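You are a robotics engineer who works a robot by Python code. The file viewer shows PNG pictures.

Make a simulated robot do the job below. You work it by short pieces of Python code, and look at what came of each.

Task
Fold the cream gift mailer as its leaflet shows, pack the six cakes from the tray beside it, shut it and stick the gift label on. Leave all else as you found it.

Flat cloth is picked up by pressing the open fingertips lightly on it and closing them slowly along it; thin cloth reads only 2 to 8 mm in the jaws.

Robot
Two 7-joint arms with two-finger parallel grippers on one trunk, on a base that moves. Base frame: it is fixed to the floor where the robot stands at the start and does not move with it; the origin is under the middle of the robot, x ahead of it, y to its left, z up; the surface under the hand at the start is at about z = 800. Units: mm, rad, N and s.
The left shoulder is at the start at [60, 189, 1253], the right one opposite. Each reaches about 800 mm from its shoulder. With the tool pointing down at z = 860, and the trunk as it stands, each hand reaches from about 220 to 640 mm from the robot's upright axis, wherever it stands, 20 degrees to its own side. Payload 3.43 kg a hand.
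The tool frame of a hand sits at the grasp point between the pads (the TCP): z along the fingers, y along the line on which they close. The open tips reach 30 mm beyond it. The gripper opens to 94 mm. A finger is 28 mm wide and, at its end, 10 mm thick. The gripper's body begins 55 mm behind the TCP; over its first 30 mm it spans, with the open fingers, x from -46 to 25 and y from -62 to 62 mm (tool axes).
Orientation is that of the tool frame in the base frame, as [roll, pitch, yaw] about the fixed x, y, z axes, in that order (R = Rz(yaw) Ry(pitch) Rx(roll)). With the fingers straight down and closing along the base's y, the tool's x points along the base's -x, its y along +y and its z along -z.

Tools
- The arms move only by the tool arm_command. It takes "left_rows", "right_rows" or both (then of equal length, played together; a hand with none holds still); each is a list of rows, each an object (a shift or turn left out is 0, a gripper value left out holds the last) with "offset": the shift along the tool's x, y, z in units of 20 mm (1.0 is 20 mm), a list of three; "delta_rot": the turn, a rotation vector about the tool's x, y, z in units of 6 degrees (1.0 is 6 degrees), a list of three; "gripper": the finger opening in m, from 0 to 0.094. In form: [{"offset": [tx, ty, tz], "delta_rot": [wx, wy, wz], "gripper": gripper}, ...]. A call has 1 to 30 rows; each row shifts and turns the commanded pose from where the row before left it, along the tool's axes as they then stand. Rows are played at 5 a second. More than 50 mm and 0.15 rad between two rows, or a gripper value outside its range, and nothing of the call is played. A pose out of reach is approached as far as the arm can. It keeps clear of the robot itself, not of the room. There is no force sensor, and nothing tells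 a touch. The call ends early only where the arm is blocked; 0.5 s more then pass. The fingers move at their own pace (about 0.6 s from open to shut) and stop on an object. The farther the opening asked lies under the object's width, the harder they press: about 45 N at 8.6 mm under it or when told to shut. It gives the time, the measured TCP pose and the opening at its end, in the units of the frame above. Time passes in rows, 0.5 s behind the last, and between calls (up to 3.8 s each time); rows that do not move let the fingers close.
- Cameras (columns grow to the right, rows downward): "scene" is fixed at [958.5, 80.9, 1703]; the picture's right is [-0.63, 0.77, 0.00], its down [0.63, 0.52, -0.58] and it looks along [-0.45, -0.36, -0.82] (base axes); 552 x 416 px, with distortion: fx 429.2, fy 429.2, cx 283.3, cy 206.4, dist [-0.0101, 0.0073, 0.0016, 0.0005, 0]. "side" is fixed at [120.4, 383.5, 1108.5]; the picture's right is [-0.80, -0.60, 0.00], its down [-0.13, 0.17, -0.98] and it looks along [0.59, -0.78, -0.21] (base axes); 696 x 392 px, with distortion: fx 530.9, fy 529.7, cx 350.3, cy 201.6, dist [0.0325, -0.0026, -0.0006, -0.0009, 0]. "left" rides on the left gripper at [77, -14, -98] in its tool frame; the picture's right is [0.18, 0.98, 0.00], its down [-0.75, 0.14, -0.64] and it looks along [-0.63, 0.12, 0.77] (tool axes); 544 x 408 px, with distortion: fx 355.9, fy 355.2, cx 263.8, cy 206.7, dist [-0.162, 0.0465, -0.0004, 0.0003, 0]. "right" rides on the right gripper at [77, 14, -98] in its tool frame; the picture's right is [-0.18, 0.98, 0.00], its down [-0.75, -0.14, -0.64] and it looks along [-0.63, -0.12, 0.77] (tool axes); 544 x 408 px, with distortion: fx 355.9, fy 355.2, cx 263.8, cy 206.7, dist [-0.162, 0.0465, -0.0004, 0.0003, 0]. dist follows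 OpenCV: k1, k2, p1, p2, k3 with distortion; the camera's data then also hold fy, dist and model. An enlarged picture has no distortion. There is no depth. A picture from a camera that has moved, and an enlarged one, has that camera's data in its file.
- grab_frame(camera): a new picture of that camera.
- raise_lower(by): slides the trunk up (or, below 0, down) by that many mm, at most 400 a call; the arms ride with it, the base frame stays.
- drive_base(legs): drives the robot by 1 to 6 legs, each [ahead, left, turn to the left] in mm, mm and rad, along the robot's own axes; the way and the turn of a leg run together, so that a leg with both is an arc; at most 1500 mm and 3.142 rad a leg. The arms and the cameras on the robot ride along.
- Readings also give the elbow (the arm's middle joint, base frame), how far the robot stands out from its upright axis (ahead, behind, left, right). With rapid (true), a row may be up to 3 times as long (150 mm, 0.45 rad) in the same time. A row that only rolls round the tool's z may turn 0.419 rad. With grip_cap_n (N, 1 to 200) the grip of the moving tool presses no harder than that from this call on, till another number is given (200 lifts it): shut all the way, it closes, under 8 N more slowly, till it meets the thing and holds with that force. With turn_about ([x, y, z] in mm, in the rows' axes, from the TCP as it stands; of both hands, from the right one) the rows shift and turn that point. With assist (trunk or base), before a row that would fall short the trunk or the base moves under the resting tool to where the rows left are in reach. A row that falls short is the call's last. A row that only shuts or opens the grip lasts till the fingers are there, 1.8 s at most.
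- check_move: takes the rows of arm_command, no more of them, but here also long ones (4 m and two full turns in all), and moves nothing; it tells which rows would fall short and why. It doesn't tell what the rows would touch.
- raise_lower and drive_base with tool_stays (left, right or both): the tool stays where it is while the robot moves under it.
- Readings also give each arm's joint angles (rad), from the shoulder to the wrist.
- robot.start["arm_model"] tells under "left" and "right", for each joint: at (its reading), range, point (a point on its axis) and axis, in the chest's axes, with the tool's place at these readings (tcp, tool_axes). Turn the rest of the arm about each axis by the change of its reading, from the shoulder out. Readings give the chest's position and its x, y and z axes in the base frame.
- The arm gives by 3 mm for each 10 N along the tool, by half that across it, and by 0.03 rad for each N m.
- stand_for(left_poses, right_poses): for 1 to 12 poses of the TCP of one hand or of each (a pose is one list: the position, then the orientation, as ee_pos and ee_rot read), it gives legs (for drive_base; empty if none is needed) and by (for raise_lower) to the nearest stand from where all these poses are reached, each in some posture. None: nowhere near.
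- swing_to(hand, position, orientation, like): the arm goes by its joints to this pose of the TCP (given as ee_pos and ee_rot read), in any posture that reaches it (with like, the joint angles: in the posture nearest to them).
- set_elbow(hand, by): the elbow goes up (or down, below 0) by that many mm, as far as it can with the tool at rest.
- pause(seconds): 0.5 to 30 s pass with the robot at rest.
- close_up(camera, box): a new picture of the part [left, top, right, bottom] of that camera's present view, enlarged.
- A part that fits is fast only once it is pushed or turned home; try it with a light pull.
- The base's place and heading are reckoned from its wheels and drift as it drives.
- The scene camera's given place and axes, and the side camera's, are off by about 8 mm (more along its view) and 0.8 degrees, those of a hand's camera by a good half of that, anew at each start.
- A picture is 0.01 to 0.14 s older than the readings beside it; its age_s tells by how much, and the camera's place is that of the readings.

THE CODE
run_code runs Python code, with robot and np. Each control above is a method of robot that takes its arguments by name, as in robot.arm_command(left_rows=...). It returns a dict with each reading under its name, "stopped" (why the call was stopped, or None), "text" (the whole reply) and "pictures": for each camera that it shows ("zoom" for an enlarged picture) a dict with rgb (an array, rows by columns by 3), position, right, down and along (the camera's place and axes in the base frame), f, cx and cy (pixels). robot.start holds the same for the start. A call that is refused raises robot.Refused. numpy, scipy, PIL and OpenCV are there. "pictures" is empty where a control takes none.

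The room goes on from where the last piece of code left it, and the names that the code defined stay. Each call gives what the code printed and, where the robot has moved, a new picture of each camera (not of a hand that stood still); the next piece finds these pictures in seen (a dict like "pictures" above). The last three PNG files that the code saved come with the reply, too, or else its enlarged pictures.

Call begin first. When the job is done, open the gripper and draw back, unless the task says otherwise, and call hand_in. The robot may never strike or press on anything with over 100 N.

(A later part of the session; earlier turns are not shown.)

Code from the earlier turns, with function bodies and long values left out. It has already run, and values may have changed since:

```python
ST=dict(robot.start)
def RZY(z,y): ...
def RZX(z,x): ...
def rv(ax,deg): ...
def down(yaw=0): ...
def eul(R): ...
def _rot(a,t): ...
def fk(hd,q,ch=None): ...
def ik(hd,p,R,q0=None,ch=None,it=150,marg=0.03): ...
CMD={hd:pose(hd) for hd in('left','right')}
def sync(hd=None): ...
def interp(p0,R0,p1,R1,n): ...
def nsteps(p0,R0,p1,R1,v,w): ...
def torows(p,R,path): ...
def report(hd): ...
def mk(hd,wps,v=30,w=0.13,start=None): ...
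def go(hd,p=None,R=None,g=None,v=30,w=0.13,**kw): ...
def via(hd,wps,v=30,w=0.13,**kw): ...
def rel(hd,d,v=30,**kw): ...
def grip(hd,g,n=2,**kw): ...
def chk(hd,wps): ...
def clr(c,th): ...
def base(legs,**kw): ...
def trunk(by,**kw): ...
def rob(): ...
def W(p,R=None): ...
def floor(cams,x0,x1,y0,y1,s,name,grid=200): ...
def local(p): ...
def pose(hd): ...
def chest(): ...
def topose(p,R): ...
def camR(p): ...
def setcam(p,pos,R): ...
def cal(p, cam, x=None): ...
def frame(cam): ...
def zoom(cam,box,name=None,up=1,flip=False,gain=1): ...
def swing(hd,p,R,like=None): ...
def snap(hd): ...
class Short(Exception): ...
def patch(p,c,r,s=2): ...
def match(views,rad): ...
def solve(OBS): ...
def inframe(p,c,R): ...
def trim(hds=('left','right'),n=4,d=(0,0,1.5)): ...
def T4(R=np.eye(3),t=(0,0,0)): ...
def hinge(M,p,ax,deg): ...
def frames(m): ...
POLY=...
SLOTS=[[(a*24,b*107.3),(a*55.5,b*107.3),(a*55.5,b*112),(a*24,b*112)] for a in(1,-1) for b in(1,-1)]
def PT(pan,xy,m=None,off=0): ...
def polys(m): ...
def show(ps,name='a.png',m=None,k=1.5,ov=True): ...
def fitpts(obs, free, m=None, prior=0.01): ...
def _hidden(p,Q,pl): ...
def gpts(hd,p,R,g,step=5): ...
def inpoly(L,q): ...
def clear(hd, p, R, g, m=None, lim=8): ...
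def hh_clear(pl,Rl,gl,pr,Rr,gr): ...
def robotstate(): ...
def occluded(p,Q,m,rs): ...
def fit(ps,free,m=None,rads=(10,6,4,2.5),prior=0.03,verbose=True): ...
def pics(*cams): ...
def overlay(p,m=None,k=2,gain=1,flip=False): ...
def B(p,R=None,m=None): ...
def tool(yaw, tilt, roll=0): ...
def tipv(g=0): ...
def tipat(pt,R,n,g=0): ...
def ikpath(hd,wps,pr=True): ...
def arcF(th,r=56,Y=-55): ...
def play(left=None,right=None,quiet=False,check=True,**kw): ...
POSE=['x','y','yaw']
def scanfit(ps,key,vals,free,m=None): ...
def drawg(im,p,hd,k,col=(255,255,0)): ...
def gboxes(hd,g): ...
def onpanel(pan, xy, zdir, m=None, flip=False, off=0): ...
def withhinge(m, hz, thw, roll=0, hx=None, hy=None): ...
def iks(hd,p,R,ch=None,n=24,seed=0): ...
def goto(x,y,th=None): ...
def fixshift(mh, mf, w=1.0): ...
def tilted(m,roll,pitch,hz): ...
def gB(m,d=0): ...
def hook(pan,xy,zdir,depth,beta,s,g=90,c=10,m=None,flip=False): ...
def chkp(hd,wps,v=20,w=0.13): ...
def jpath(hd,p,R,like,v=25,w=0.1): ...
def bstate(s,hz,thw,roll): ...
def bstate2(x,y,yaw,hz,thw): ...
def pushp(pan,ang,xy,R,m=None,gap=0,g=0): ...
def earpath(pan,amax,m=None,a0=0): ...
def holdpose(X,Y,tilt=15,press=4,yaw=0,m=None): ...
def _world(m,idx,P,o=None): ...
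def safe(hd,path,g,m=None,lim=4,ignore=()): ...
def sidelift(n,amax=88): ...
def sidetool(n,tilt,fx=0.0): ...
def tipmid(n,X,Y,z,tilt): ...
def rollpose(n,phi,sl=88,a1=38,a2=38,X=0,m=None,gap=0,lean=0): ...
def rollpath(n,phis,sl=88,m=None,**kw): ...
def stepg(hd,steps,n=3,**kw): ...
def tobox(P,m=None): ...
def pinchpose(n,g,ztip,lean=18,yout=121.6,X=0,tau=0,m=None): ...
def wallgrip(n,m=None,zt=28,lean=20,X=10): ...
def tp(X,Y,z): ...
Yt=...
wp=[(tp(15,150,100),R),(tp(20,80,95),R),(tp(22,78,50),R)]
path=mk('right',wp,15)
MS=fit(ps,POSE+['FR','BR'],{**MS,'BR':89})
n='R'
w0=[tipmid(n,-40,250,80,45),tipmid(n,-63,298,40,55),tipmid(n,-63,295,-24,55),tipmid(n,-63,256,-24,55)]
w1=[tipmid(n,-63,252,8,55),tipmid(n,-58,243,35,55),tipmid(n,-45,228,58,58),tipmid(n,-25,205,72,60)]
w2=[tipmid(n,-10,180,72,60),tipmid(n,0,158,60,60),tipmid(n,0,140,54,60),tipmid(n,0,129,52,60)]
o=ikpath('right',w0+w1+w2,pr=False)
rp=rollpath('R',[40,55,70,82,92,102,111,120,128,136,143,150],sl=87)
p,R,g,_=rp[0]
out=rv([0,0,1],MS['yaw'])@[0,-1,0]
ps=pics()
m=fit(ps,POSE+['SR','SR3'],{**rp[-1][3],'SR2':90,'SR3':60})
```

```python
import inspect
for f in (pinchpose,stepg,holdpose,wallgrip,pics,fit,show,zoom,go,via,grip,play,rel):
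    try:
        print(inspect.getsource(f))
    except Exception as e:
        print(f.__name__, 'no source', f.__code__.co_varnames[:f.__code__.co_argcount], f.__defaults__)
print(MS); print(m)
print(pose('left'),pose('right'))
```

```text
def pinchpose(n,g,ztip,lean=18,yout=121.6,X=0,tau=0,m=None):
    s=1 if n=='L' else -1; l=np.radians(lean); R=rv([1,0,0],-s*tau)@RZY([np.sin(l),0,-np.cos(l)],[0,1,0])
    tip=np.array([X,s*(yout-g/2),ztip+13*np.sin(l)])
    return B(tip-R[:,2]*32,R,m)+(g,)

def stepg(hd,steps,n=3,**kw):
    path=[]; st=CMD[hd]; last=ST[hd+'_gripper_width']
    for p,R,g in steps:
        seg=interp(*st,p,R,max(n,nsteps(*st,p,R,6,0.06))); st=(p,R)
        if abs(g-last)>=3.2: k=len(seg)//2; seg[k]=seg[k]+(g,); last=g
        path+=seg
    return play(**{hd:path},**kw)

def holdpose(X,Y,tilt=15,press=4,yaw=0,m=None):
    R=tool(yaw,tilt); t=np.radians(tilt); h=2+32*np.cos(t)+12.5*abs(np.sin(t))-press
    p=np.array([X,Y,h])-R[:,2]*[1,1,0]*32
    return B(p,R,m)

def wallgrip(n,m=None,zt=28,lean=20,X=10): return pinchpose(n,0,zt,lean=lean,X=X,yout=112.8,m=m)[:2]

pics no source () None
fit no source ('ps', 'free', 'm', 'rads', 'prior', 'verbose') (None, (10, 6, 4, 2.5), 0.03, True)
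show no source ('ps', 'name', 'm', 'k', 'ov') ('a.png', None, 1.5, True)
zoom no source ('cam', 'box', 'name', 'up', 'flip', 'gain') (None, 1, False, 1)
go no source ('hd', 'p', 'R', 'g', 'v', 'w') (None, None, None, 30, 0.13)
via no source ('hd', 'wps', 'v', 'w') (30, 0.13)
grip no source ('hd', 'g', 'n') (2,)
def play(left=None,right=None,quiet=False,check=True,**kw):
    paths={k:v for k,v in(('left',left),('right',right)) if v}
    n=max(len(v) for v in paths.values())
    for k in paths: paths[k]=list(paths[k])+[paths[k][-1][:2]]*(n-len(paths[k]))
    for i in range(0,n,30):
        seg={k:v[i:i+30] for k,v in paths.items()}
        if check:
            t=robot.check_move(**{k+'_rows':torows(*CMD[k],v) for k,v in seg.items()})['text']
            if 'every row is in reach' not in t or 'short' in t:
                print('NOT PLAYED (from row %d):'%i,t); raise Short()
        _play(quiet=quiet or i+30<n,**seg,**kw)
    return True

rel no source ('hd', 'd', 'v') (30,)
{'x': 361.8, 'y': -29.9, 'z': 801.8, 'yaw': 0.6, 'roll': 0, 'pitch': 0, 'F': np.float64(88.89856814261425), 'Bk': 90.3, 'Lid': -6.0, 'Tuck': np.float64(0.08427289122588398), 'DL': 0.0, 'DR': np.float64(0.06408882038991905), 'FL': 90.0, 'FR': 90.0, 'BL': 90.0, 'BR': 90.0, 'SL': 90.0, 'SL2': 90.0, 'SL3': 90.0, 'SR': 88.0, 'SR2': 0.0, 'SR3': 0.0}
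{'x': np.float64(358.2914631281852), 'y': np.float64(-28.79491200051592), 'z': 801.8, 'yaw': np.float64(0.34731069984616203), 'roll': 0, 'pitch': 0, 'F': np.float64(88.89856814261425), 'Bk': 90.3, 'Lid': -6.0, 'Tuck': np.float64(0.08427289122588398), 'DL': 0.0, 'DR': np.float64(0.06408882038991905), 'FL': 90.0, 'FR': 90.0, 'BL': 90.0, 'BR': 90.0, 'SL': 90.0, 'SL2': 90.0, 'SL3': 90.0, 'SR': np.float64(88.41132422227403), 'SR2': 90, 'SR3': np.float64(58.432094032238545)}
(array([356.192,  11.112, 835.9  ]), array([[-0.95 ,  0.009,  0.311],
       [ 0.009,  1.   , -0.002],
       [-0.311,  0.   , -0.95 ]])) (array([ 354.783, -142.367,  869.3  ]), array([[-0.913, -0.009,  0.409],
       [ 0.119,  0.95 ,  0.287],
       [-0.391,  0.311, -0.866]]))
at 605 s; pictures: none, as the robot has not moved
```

```python
MS.update(x=358.3,y=-28.8,yaw=0.35,SR=88.4,SR2=90,SR3=58.4)
ps=pics(); show(ps,'a.png',MS)
print(ST['right_gripper_width'], CMD['right'])
for a in [(34,24,8,22,120.5),(34,24,4,22,120.5),(36,17,1,20,121.6),(40,10,0,18,121.6)]:
    p,R,g=pinchpose('R',a[0],a[1],tau=a[2],lean=a[3],yout=a[4]); print(a,p.round(1),R[:,2].round(3))
```

```text
33.6 (array([ 354.042, -143.634,  867.736]), array([[-0.915, -0.01 ,  0.404],
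       [ 0.116,  0.951,  0.287],
       [-0.387,  0.309, -0.869]]))
(34, 24, 8, 22, 120.5) [ 347.  -136.5  858.3] [ 0.374  0.131 -0.918]
(34, 24, 4, 22, 120.5) [ 347.  -134.4  858.5] [ 0.374  0.067 -0.925]
(36, 17, 1, 20, 121.6) [ 348.  -133.   851.5] [ 0.342  0.018 -0.94 ]
(40, 10, 0, 18, 121.6) [ 349.  -130.5  844.5] [ 0.309  0.002 -0.951]
at 605 s; pictures: none, as the robot has not moved
```

View a.png

```text
The path a.png is not an absolute path, it should start with `/`. Maybe you meant /a.png?
```

```python
import os
print(os.getcwd(), os.listdir('.')[:30])
ps=pics(); print(len(ps)); r=show(ps,'b.png',MS); print(type(r)); print(os.listdir('.')[:30])
```

```text
/workdir/runs/start0 ['now.json', '.link', 'mailer.png', 'lib3.py', 'leaf.png', '.new', 'a.png', 'lib4.py', '.mark', 'c.png', '.shown', 'lib6.py', 'lib.py', 'lib2.py', 'printed.txt', 'lib5.py', 'pics', 'b.png']
4
<class 'NoneType'>
['now.json', '.link', 'mailer.png', 'lib3.py', 'leaf.png', '.new', 'a.png', 'lib4.py', '.mark', 'c.png', '.shown', 'lib6.py', 'lib.py', 'lib2.py', 'printed.txt', 'lib5.py', 'pics', 'b.png']
at 605 s; pictures: none, as the robot has not moved
```

View /workdir/runs/start0/b.png

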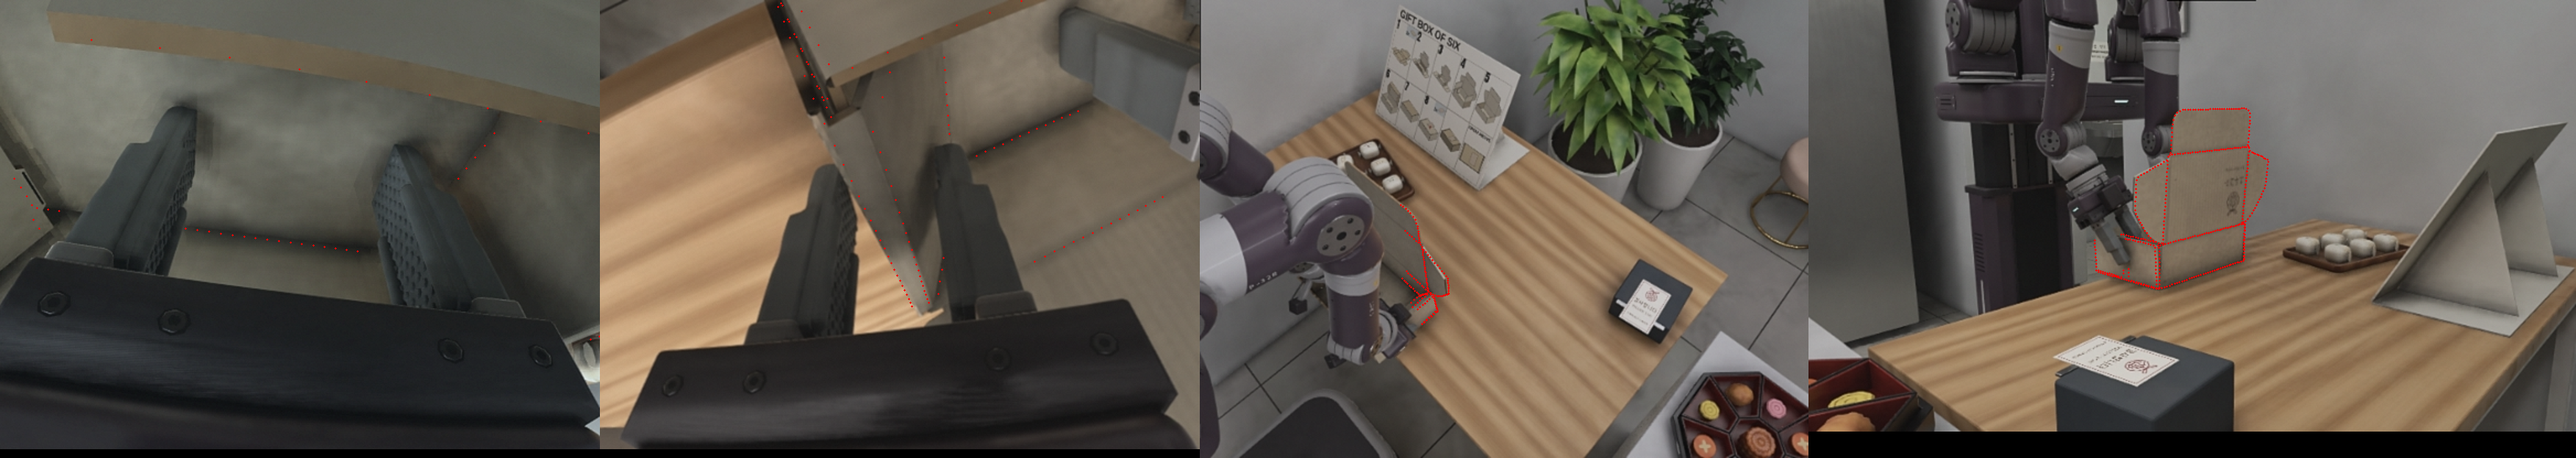

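```python
n='R';hd='right'
stepg(hd,[pinchpose(n,34,28,tau=12,lean=23,yout=121.5),pinchpose(n,34,24,tau=6,lean=22,yout=120.5)])
ps=pics(); m=fit(ps,['x','y','yaw','SR','SR3'],MS); show(ps,'a.png',m)
```

```text
right t 606.4 pos [ 346.6 -132.6  860.2] err [-0.4  2.8  1.8] rerr [ 0.2 -0.3 -0.4] grip 33.6 q [-0.13  0.96  0.52  1.93 -0.08 -0.67  0.22]
x=358.6 y=-29.5 yaw=0.5 SR=89.9 SR3=63.1 | n [36, 70, 270, 412] med 0.3
at 606 s; pictures: scene, right, side
```

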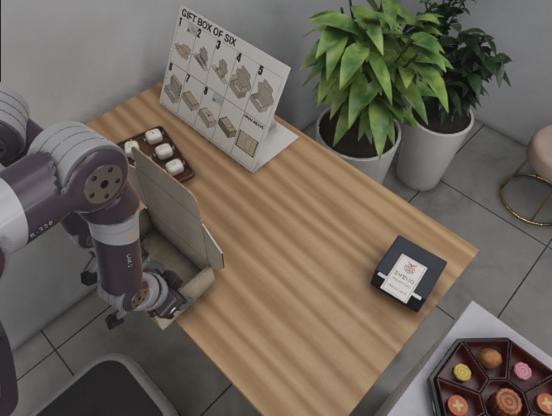

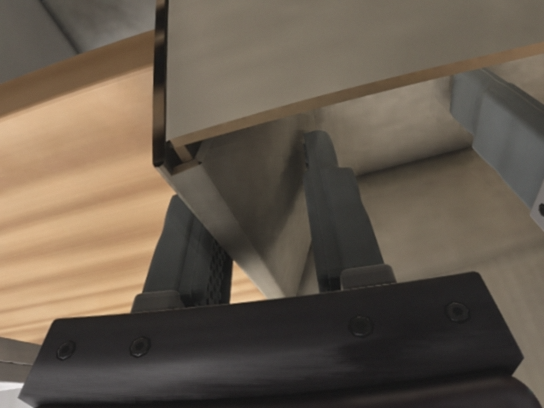

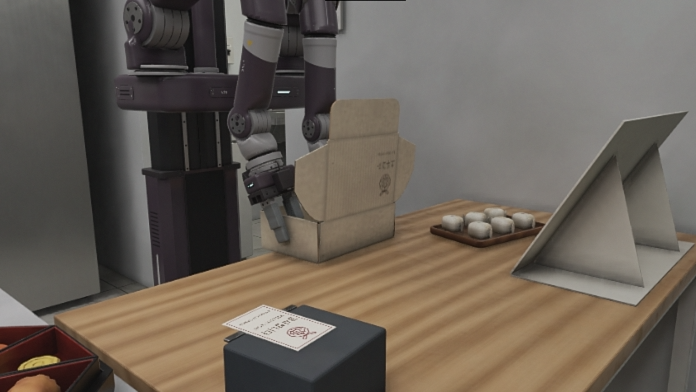

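```python
stepg(hd,[pinchpose(n,37,17,lean=20,tau=1),pinchpose(n,40,10)])
ps=pics(); m=fit(ps,['x','y','yaw','SR','SR3'],m); show(ps,'a.png',m)
```

```text
right t 607.9 pos [ 348.9 -130.7  846.3] err [-0.1 -0.2  1.8] rerr [ 0.2 -0.1 -0.2] grip 37.4 q [-0.21  1.    0.48  1.87  0.12 -0.52  0.09]
x=358.6 y=-29.5 yaw=0.5 SR=89.9 SR3=63.1 | n [38, 58, 323, 402] med 0.3
at 608 s; pictures: scene, right, side
```

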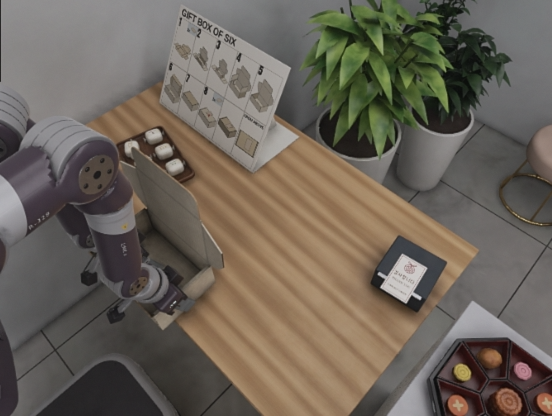

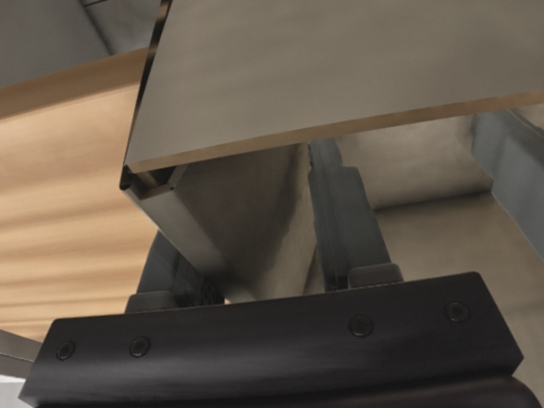

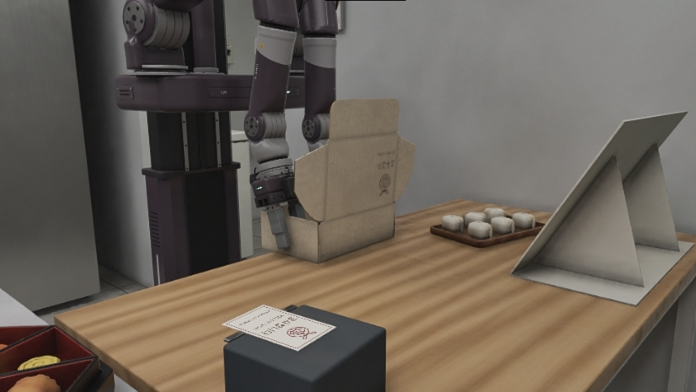

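```python
p,R=CMD['left']; go('left',p-R[:,2]*95,R,v=20)
MS.update(x=358.6,y=-29.5,yaw=0.5,SR=89.9)
for g in (33,29,25):
    stepg(hd,[pinchpose(n,g,10)],n=4)
ps=pics(); m=fit(ps,['x','y','yaw','roll','z','SR','SR3'],m); show(ps,'a.png',m)
```

```text
left t 609.4 pos [325.9  12.8 921.5] err [-1.9 -0.1  0.4] rerr [ 0.1 -0.1 -0.2] grip 69.6 q [-0.63  0.73  0.49  1.92  0.62 -0.32  0.  ]
right t 611.1 pos [ 349.3 -133.9  845. ] err [-0.4  0.8  0.5] rerr [ 0.3 -0.2 -0.5] grip 33.5 q [-0.2   1.    0.48  1.87  0.11 -0.53  0.09]
right t 612.1 pos [ 349.  -136.5  845.7] err [-0.6  0.2  1.2] rerr [ 0.6 -0.5 -0.4] grip 30.4 q [-0.18  1.    0.49  1.88  0.09 -0.54  0.1 ]
right t 613.1 pos [ 349.6 -137.9  845.6] err [-0.1  0.8  1.1] rerr [ 0.9 -0.4 -0.3] grip 27.6 q [-0.18  1.    0.49  1.88  0.07 -0.54  0.1 ]
x=359.1 y=-31.8 yaw=0.3 roll=0.1 z=801.2 SR=90.9 SR3=74.3 | n [113, 65, 274, 400] med 0.33
at 613 s; pictures: scene, right, left, side
```

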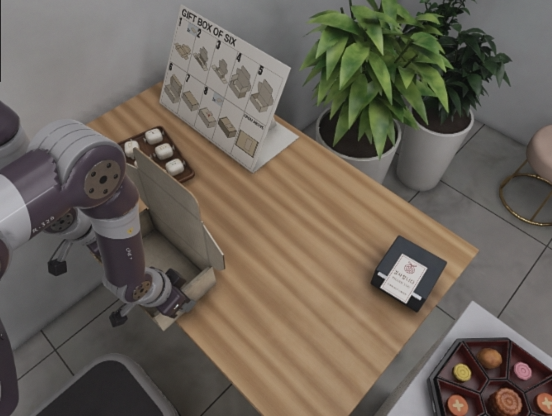

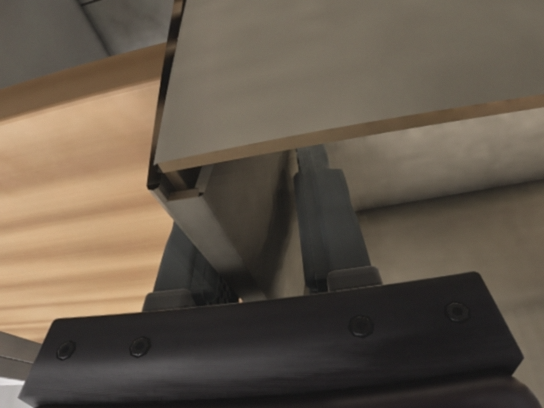

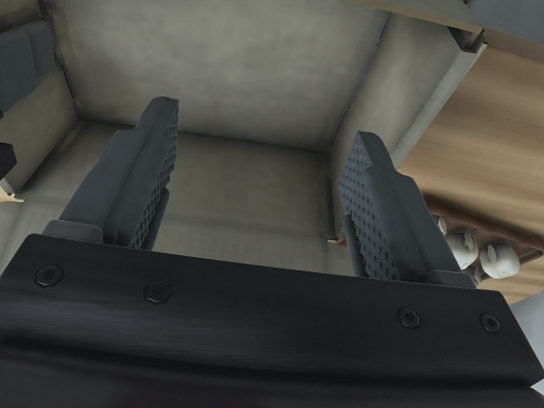

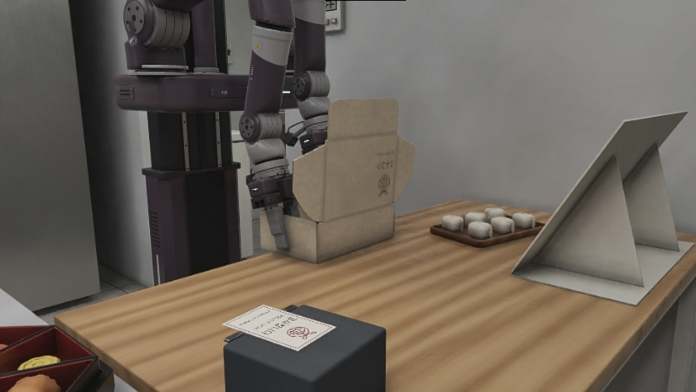

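```python
MS.update(x=359.1,y=-31.2,yaw=0.3)
for g in (20,15):
    stepg(hd,[pinchpose(n,g,10)],n=4)
p,R,g=pinchpose(n,13,10); stepg(hd,[(p,R,11)],n=5)
ps=pics(); m=fit(ps,['x','y','yaw','roll','z','SR','SR3'],m); show(ps,'a.png',m)
```

```text
right t 614.2 pos [ 350.1 -141.2  846.4] err [0.3 1.7 1.9] rerr [ 1.3 -0.3 -0.3] grip 22.5 q [-0.15  0.99  0.49  1.88  0.05 -0.55  0.11]
right t 615.5 pos [ 349.6 -144.5  845.6] err [-0.2  0.9  1.1] rerr [ 1.  -0.4 -0.2] grip 18.3 q [-0.15  0.99  0.49  1.88  0.06 -0.55  0.09]
right t 616.8 pos [ 349.  -145.1  847.8] err [-0.9  1.2  3.3] rerr [ 0.7 -0.6 -0.3] grip 15.4 q [-0.15  0.99  0.49  1.88  0.06 -0.55  0.09]
x=359.3 y=-33.0 yaw=-0.1 roll=0.2 z=801.1 SR=90.5 SR3=85.7 | n [126, 67, 256, 398] med 0.32
at 617 s; pictures: scene, right, side
```

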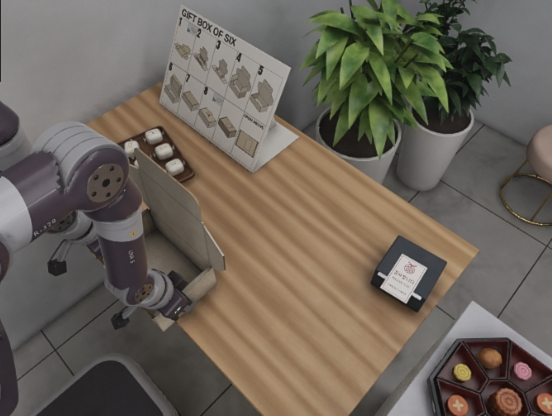

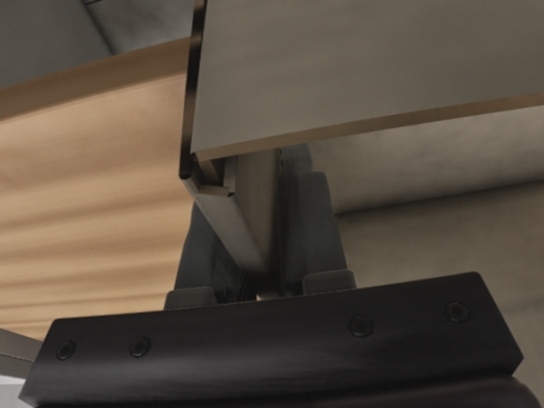

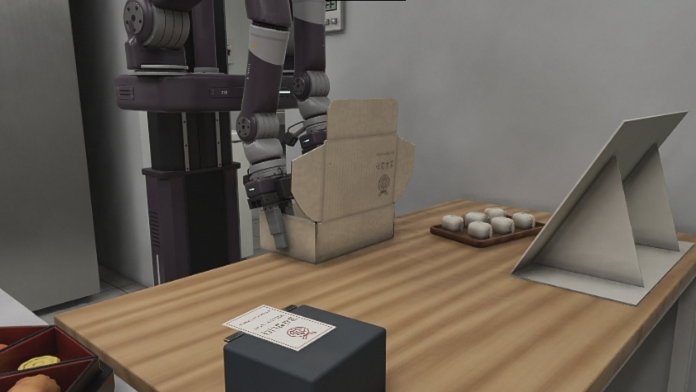

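```python
MS.update(x=359.3,y=-32.3,yaw=0.0)
p,R,g=pinchpose(n,13,13); stepg(hd,[(p,R,ST['right_gripper_width'])],n=4)
print(ST['right_gripper_width'])
ps=pics(); m=fit(ps,['x','y','yaw','roll','z','SR','SR3'],m)
z=zoom('right',[140,100,380,280],'b.png',gain=1.6)
z=zoom('left',[0,0,200,150],'c.png',gain=1.8,flip=True)
```

```text
right t 618.0 pos [ 349.6 -148.2  848.8] err [ 0.2 -0.8  1.3] rerr [ 0.6 -0.2  0.1] grip 15.0 q [-0.15  0.99  0.49  1.89  0.07 -0.55  0.08]
15.0
x=359.0 y=-34.4 yaw=-0.2 roll=-0.2 z=801.8 SR=90.9 SR3=88.2 | n [129, 65, 258, 403] med 0.36
at 618 s; pictures: scene, side, b.png, c.png
```

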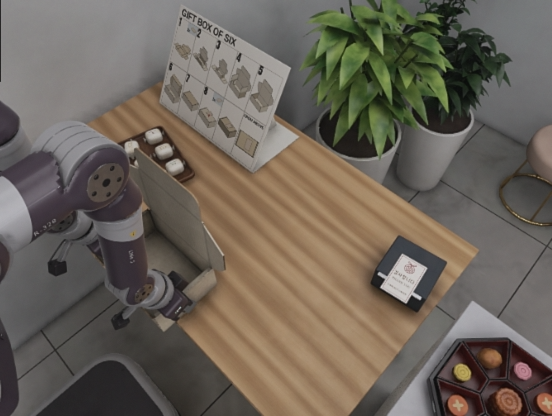

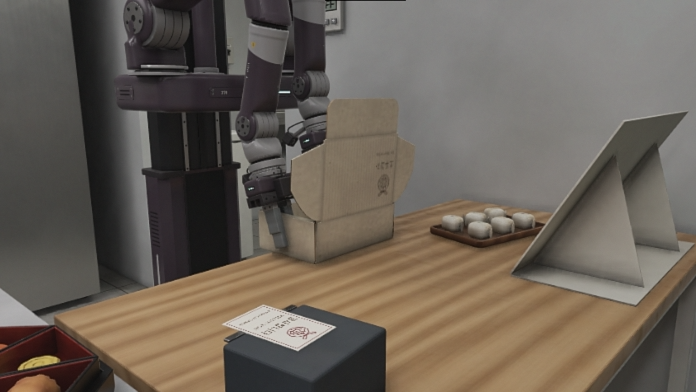

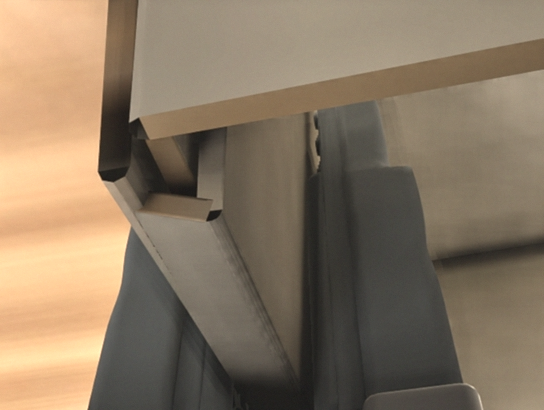

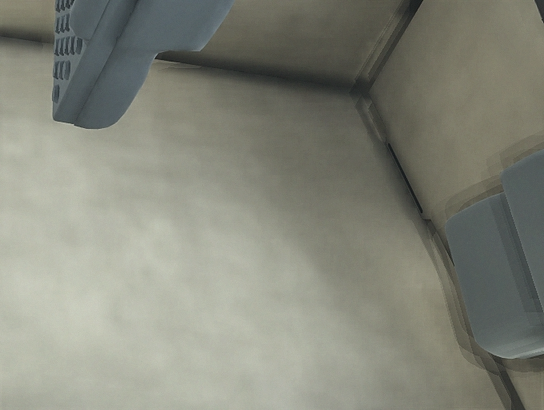

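```python
MS.update(x=359.0,y=-34.0,yaw=-0.2)
grip(hd,17,3)
p,R,g=pinchpose(n,14,17,lean=26,X=30)
print(clear(hd,p,R,17,MS,4))
go(hd,p,R,v=6,w=0.04)
grip(hd,11.5,4)
ps=pics(); m=fit(ps,['x','y','yaw','roll','z','SR','SR3'],m)
z=zoom('left',[0,0,200,150],'c.png',gain=1.8,flip=True)
```

```text
right t 618.7 pos [ 349.1 -148.   849.3] err [-0.3 -0.6  1.8] rerr [ 0.1 -0.2 -0. ] grip 16.5 q [-0.15  0.98  0.49  1.89  0.09 -0.54  0.07]
{'fin+:SR2': 2.3, 'tip+:SR3': -0.1, 'fin+:SR3': -7.4}
right t 620.1 pos [ 373.1 -148.8  852. ] err [-1.5 -0.2  0.5] rerr [ 0.2 -0.2 -0.1] grip 16.5 q [-0.15  1.    0.51  1.86  0.1  -0.68  0.06]
right t 621.3 pos [ 373.  -148.9  852. ] err [-1.6 -0.2  0.5] rerr [ 0.2 -0.3 -0.3] grip 14.5 q [-0.15  1.    0.52  1.86  0.1  -0.69  0.06]
x=360.3 y=-35.4 yaw=-0.1 roll=0.2 z=801.2 SR=91.0 SR3=89.4 | n [126, 62, 256, 400] med 0.31
at 621 s; pictures: scene, right, side, c.png
```

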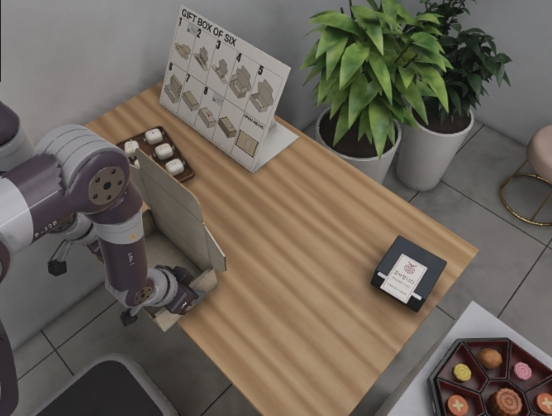

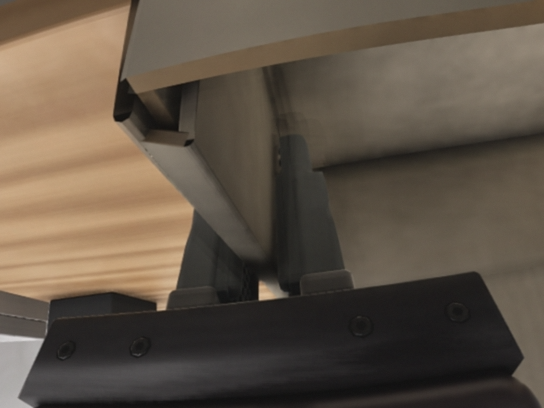

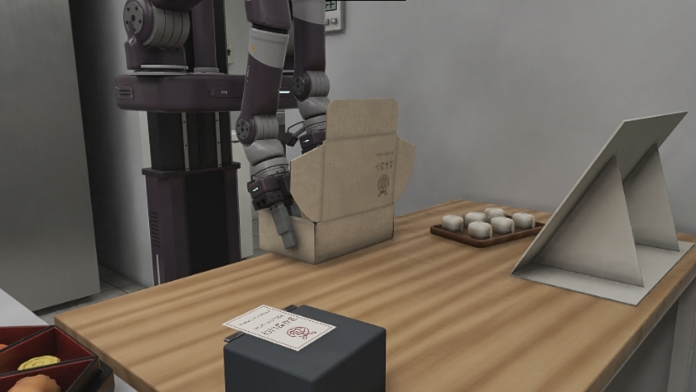

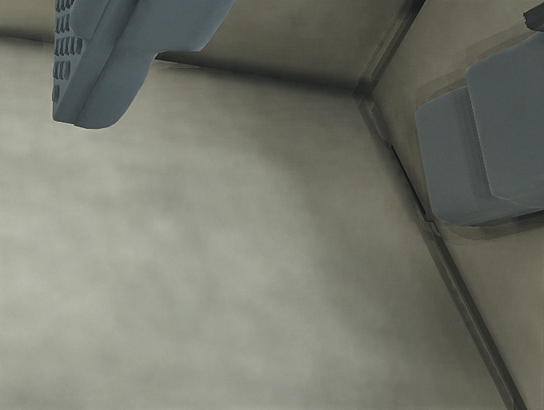

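```python
MS.update(x=360.3,y=-35.0,yaw=-0.1)
for zt in (13,10,7,5,3.5):
    p,R,g=pinchpose(n,13.5,zt,lean=26,X=30); go(hd,p,R,v=2)
    e=pose(hd)[0][2]-p[2]
    if e>4.5: break
print(zt,e)
z=zoom('left',[0,0,200,150],'c.png',gain=1.8,flip=True)
z=zoom('right',[100,40,380,250],'b.png',gain=1.6)
```

```text
right t 622.0 pos [ 373. -149.  852.] err [-3.1  0.9  4.5] rerr [ 0.2 -0.2 -0.2] grip 14.5 q [-0.15  1.    0.51  1.86  0.1  -0.68  0.06]
13 4.5397656101685016
at 622 s; pictures: scene, side, c.png, b.png
```

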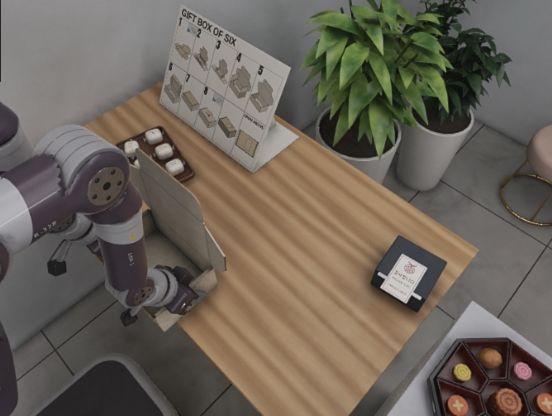

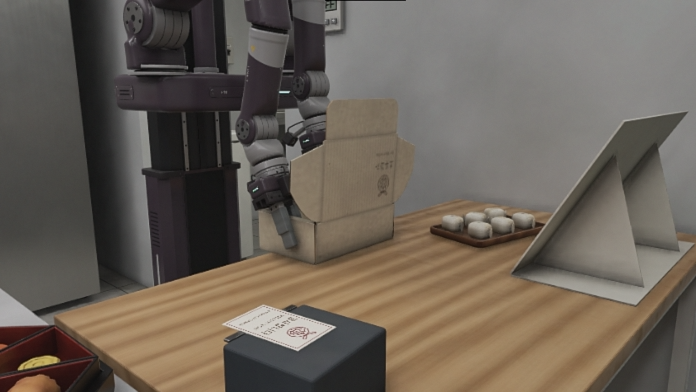

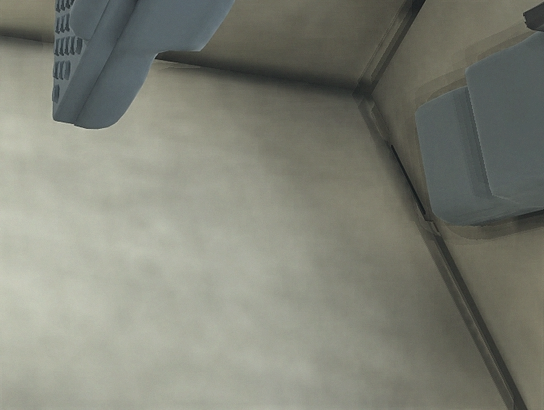

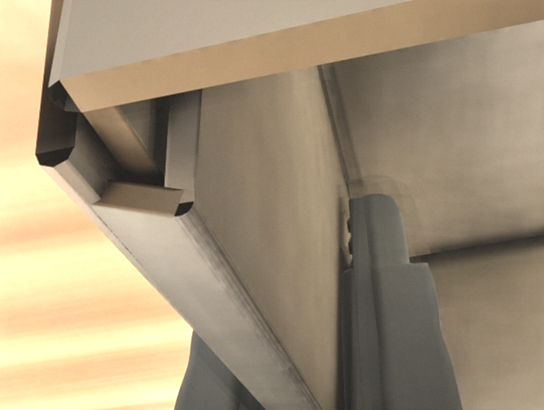

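```python
p,R,g=pinchpose(n,13.5,16.5,lean=26,X=30); go(hd,p,R,v=3)
z=zoom('left',[10,20,90,120],'c.png',gain=2.2,flip=True)
z=zoom('left',[330,20,430,160],'b.png',gain=2.2,flip=True)
print(SLOTS, POLY['SR3'])
```

```text
right t 622.7 pos [ 375.7 -148.7  853. ] err [-0.4  1.2  2. ] rerr [ 0.3 -0.2 -0.1] grip 14.5 q [-0.14  1.    0.51  1.86  0.09 -0.68  0.06]
[[(24, 107.3), (55.5, 107.3), (55.5, 112), (24, 112)], [(24, -107.3), (55.5, -107.3), (55.5, -112), (24, -112)], [(-24, 107.3), (-55.5, 107.3), (-55.5, 112), (-24, 112)], [(-24, -107.3), (-55.5, -107.3), (-55.5, -112), (-24, -112)]] [(-72.5, -199), (-69.7, -270.3), (-54, -270.3), (-52.5, -273.5), (-27, -273.5), (-25.5, -270.3), (25.5, -270.3), (27, -273.5), (52.5, -273.5), (54, -270.3), (69.7, -270.3), (72.5, -199)]
at 623 s; pictures: scene, side, c.png, b.png
```

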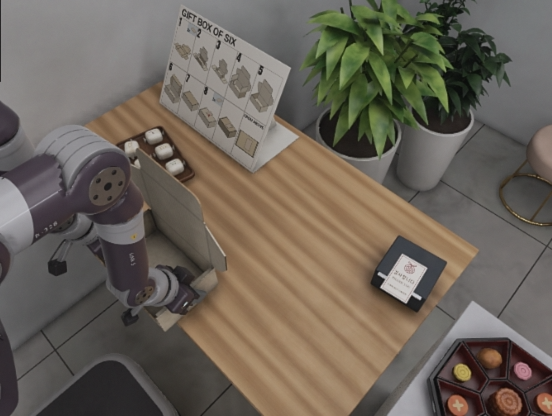

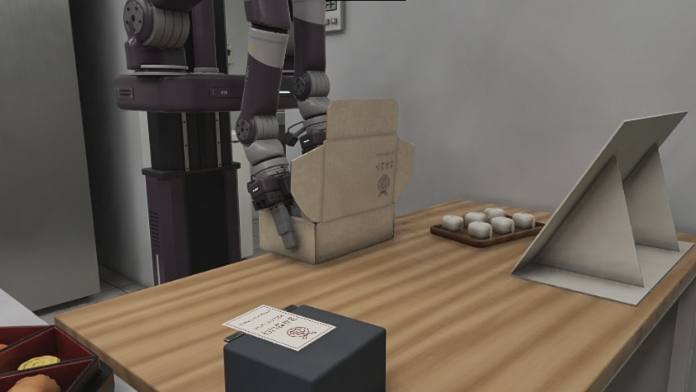

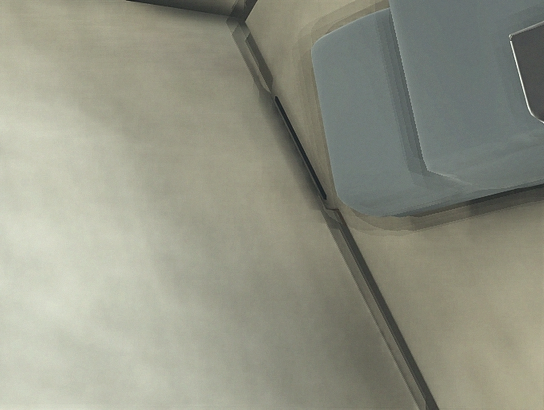

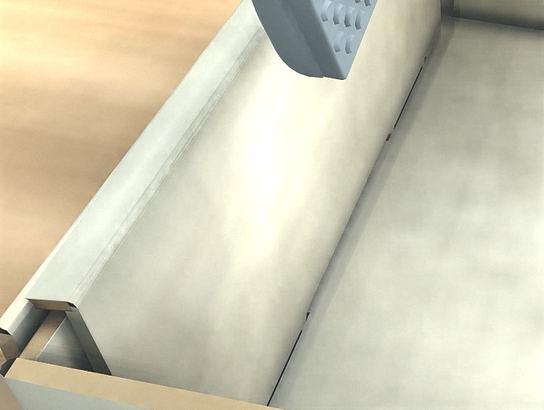

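```python
p,R,g=pinchpose(n,13.5,18.5,lean=26,X=30); go(hd,p,R,v=3)
grip(hd,6,5,grip_cap_n=40)
z=zoom('left',[10,20,90,120],'c.png',gain=2.2,flip=True)
z=zoom('right',[100,40,380,250],'b.png',gain=1.6)
```

```text
right t 623.4 pos [ 376.2 -150.3  853.3] err [ 0.1 -0.4  0.3] rerr [ 0.2 -0.2 -0.1] grip 13.9 q [-0.14  0.99  0.51  1.86  0.1  -0.68  0.05]
right t 624.7 pos [ 375.6 -150.5  853.4] err [-0.4 -0.6  0.4] rerr [ 0.1 -0.2 -0.2] grip 12.7 q [-0.14  0.99  0.51  1.86  0.1  -0.68  0.05]
at 625 s; pictures: scene, side, c.png, b.png
```

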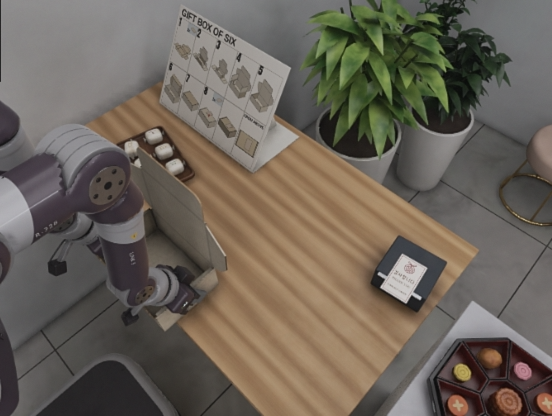

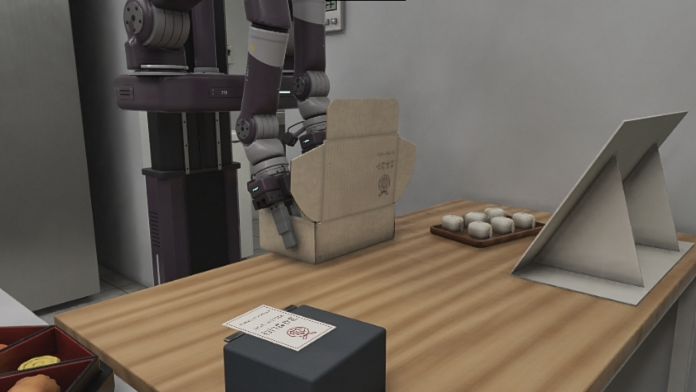

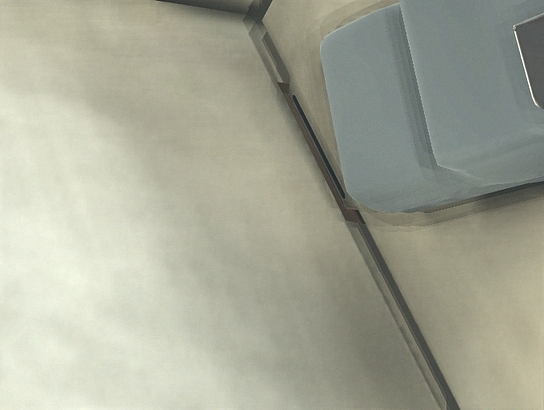

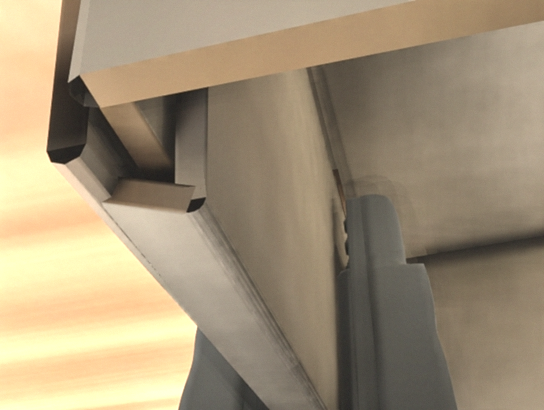

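```python
grip(hd,11.3,4)
for zt in (15,12,9,6,4):
    p,R,g=pinchpose(n,13.5,zt,lean=26,X=30); go(hd,p,R,v=2)
    e=pose(hd)[0][2]-p[2]
    if e>5.5: break
print(zt,e)
z=zoom('left',[10,20,90,120],'c.png',gain=2.2,flip=True)
z=zoom('right',[100,40,380,250],'b.png',gain=1.6)
```

```text
right t 625.7 pos [ 375.9 -150.4  853.3] err [-0.2 -0.5  0.3] rerr [-0.  -0.1 -0.3] grip 13.2 q [-0.15  0.99  0.51  1.86  0.1  -0.67  0.05]
right t 626.4 pos [ 376.2 -150.   852.4] err [ 0.1 -0.1  2.9] rerr [ 0.1 -0.2 -0.2] grip 13.2 q [-0.14  1.    0.51  1.85  0.1  -0.68  0.05]
right t 627.1 pos [ 375.9 -149.9  852.4] err [-0.2 -0.1  5.9] rerr [ 0.  -0.2 -0.2] grip 13.7 q [-0.14  1.    0.51  1.85  0.1  -0.68  0.05]
12 5.939765610168479
at 627 s; pictures: scene, side, c.png, b.png
```

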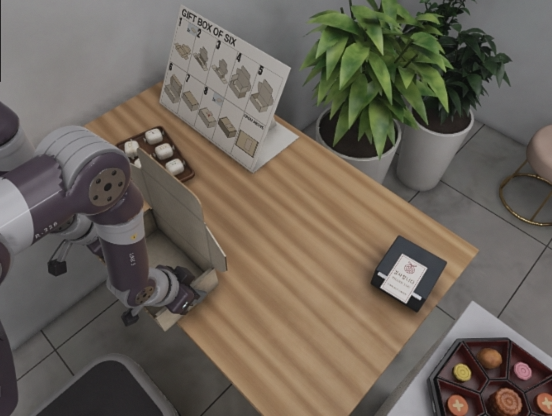

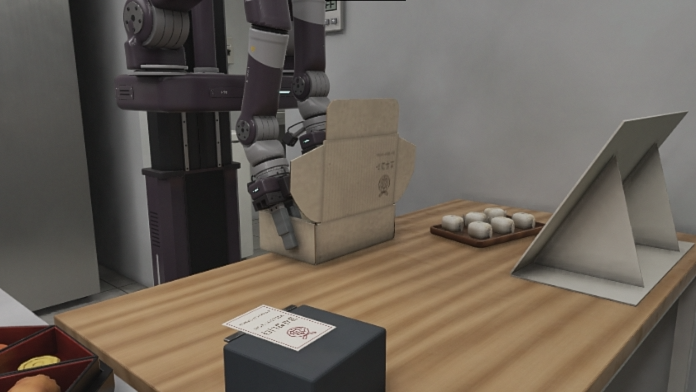

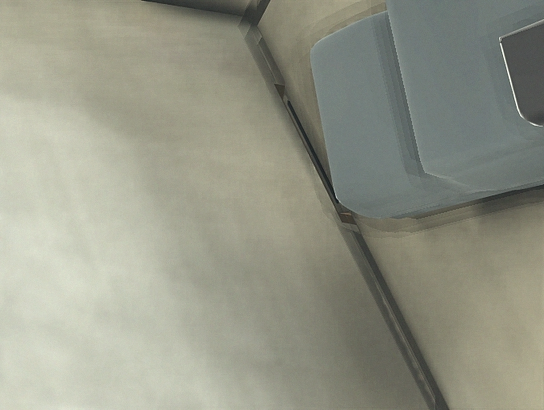

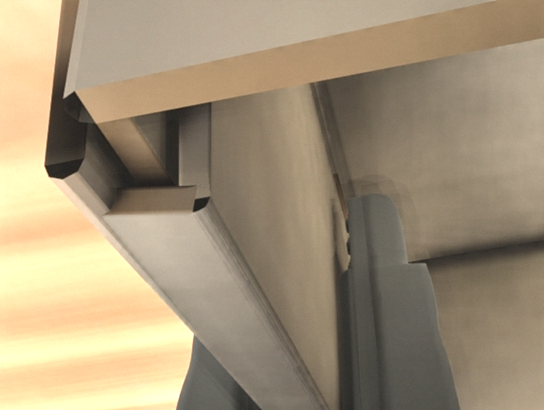

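```python
grip(hd,14.5,4)
for zt in (10,8,6,4):
    p,R,g=pinchpose(n,13.5,zt,lean=26,X=30); go(hd,p,R,v=2)
    e=pose(hd)[0][2]-p[2]
    if e>4.5: break
print(zt,e)
z=zoom('left',[10,20,90,120],'c.png',gain=2.2,flip=True)
z=zoom('right',[100,40,380,250],'b.png',gain=1.6)
```

```text
right t 628.3 pos [ 375.7 -149.4  846.3] err [-0.4  0.5 -0.2] rerr [ 0.  -0.4 -0.2] grip 14.7 q [-0.15  1.01  0.52  1.84  0.1  -0.69  0.05]
right t 629.0 pos [ 375.3 -149.9  845.8] err [-0.8 -0.   1.3] rerr [ 0.  -0.4 -0.2] grip 14.7 q [-0.15  1.02  0.52  1.84  0.1  -0.69  0.05]
right t 629.4 pos [ 373.7 -149.9  844.4] err [-2.3 -0.1  1.9] rerr [ 0.  -0.4 -0.2] grip 14.7 q [-0.15  1.02  0.52  1.83  0.1  -0.69  0.05]
right t 630.1 pos [ 373.8 -149.3  840.7] err [-2.3  0.6  0.2] rerr [ 0.  -0.4 -0.2] grip 14.6 q [-0.15  1.03  0.52  1.82  0.1  -0.69  0.05]
right t 630.5 pos [ 375.5 -149.9  840.2] err [-0.6 -0.1  1.7] rerr [ 0.  -0.3 -0.2] grip 14.6 q [-0.15  1.03  0.52  1.82  0.1  -0.69  0.05]
4 1.739765610168547
at 630 s; pictures: scene, right, side, c.png, b.png
```

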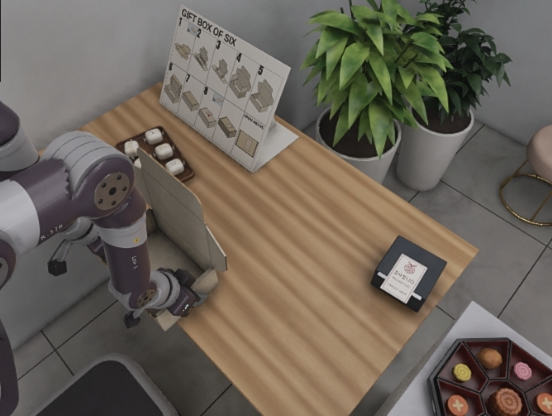

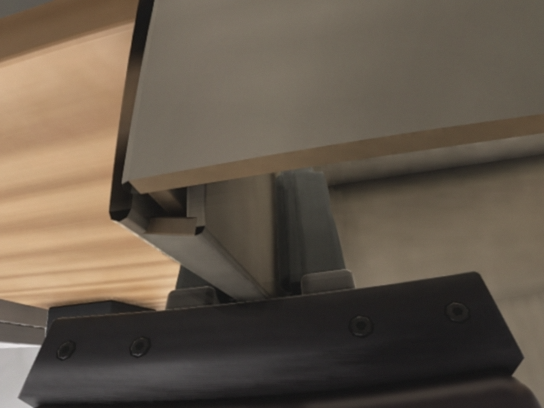

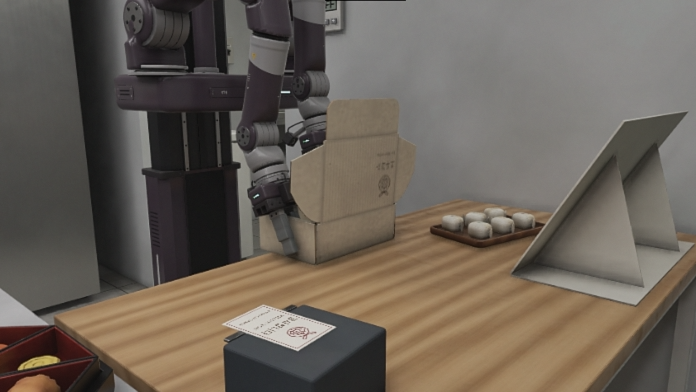

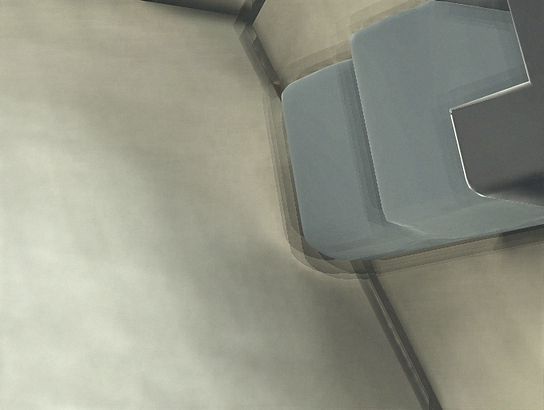

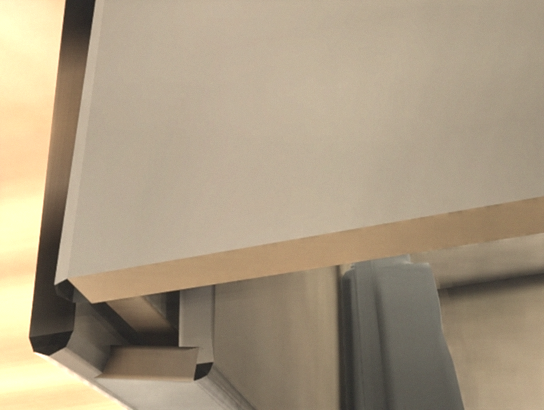

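```python
p,R,g=pinchpose(n,13.5,1.5,lean=26,X=30); go(hd,p,R,v=1.5)
p,R,g=pinchpose(n,13.5,9,lean=26,X=30); go(hd,p,R,v=3)
grip(hd,19,3)
z=zoom('right',[100,40,380,250],'a.png',gain=1.6)
grip(hd,28,3)
p,R=CMD[hd]; go(hd,p-R[:,2]*50,R,v=12)
z=zoom('left',[10,20,90,120],'c.png',gain=2.2,flip=True)
z=zoom('right',[130,60,410,270],'b.png',gain=1.6)
```

```text
right t 631.0 pos [ 374.3 -149.7  838.2] err [-1.8  0.2  2.2] rerr [-0.1 -0.1 -0.2] grip 14.6 q [-0.14  1.04  0.52  1.82  0.1  -0.68  0.05]
right t 631.9 pos [ 375.5 -149.1  842.9] err [-0.6  0.8 -0.6] rerr [ 0.  -0.5 -0.1] grip 14.6 q [-0.15  1.02  0.52  1.83  0.1  -0.69  0.05]
right t 632.9 pos [ 375.2 -149.3  843.2] err [-0.8  0.6 -0.3] rerr [ 0.  -0.5 -0.1] grip 18.8 q [-0.14  1.02  0.52  1.83  0.1  -0.69  0.05]
right t 633.9 pos [ 375.5 -148.9  843.3] err [-0.6  1.  -0.2] rerr [ 0.  -0.4 -0.1] grip 27.6 q [-0.15  1.02  0.52  1.83  0.1  -0.69  0.05]
right t 635.4 pos [ 353.1 -149.7  889.3] err [-1.1  0.1  0.9] rerr [ 0.  -0.4 -0.1] grip 27.6 q [-0.16  0.85  0.55  2.    0.11 -0.72  0.06]
at 635 s; pictures: scene, right, side, a.png, c.png, b.png
```

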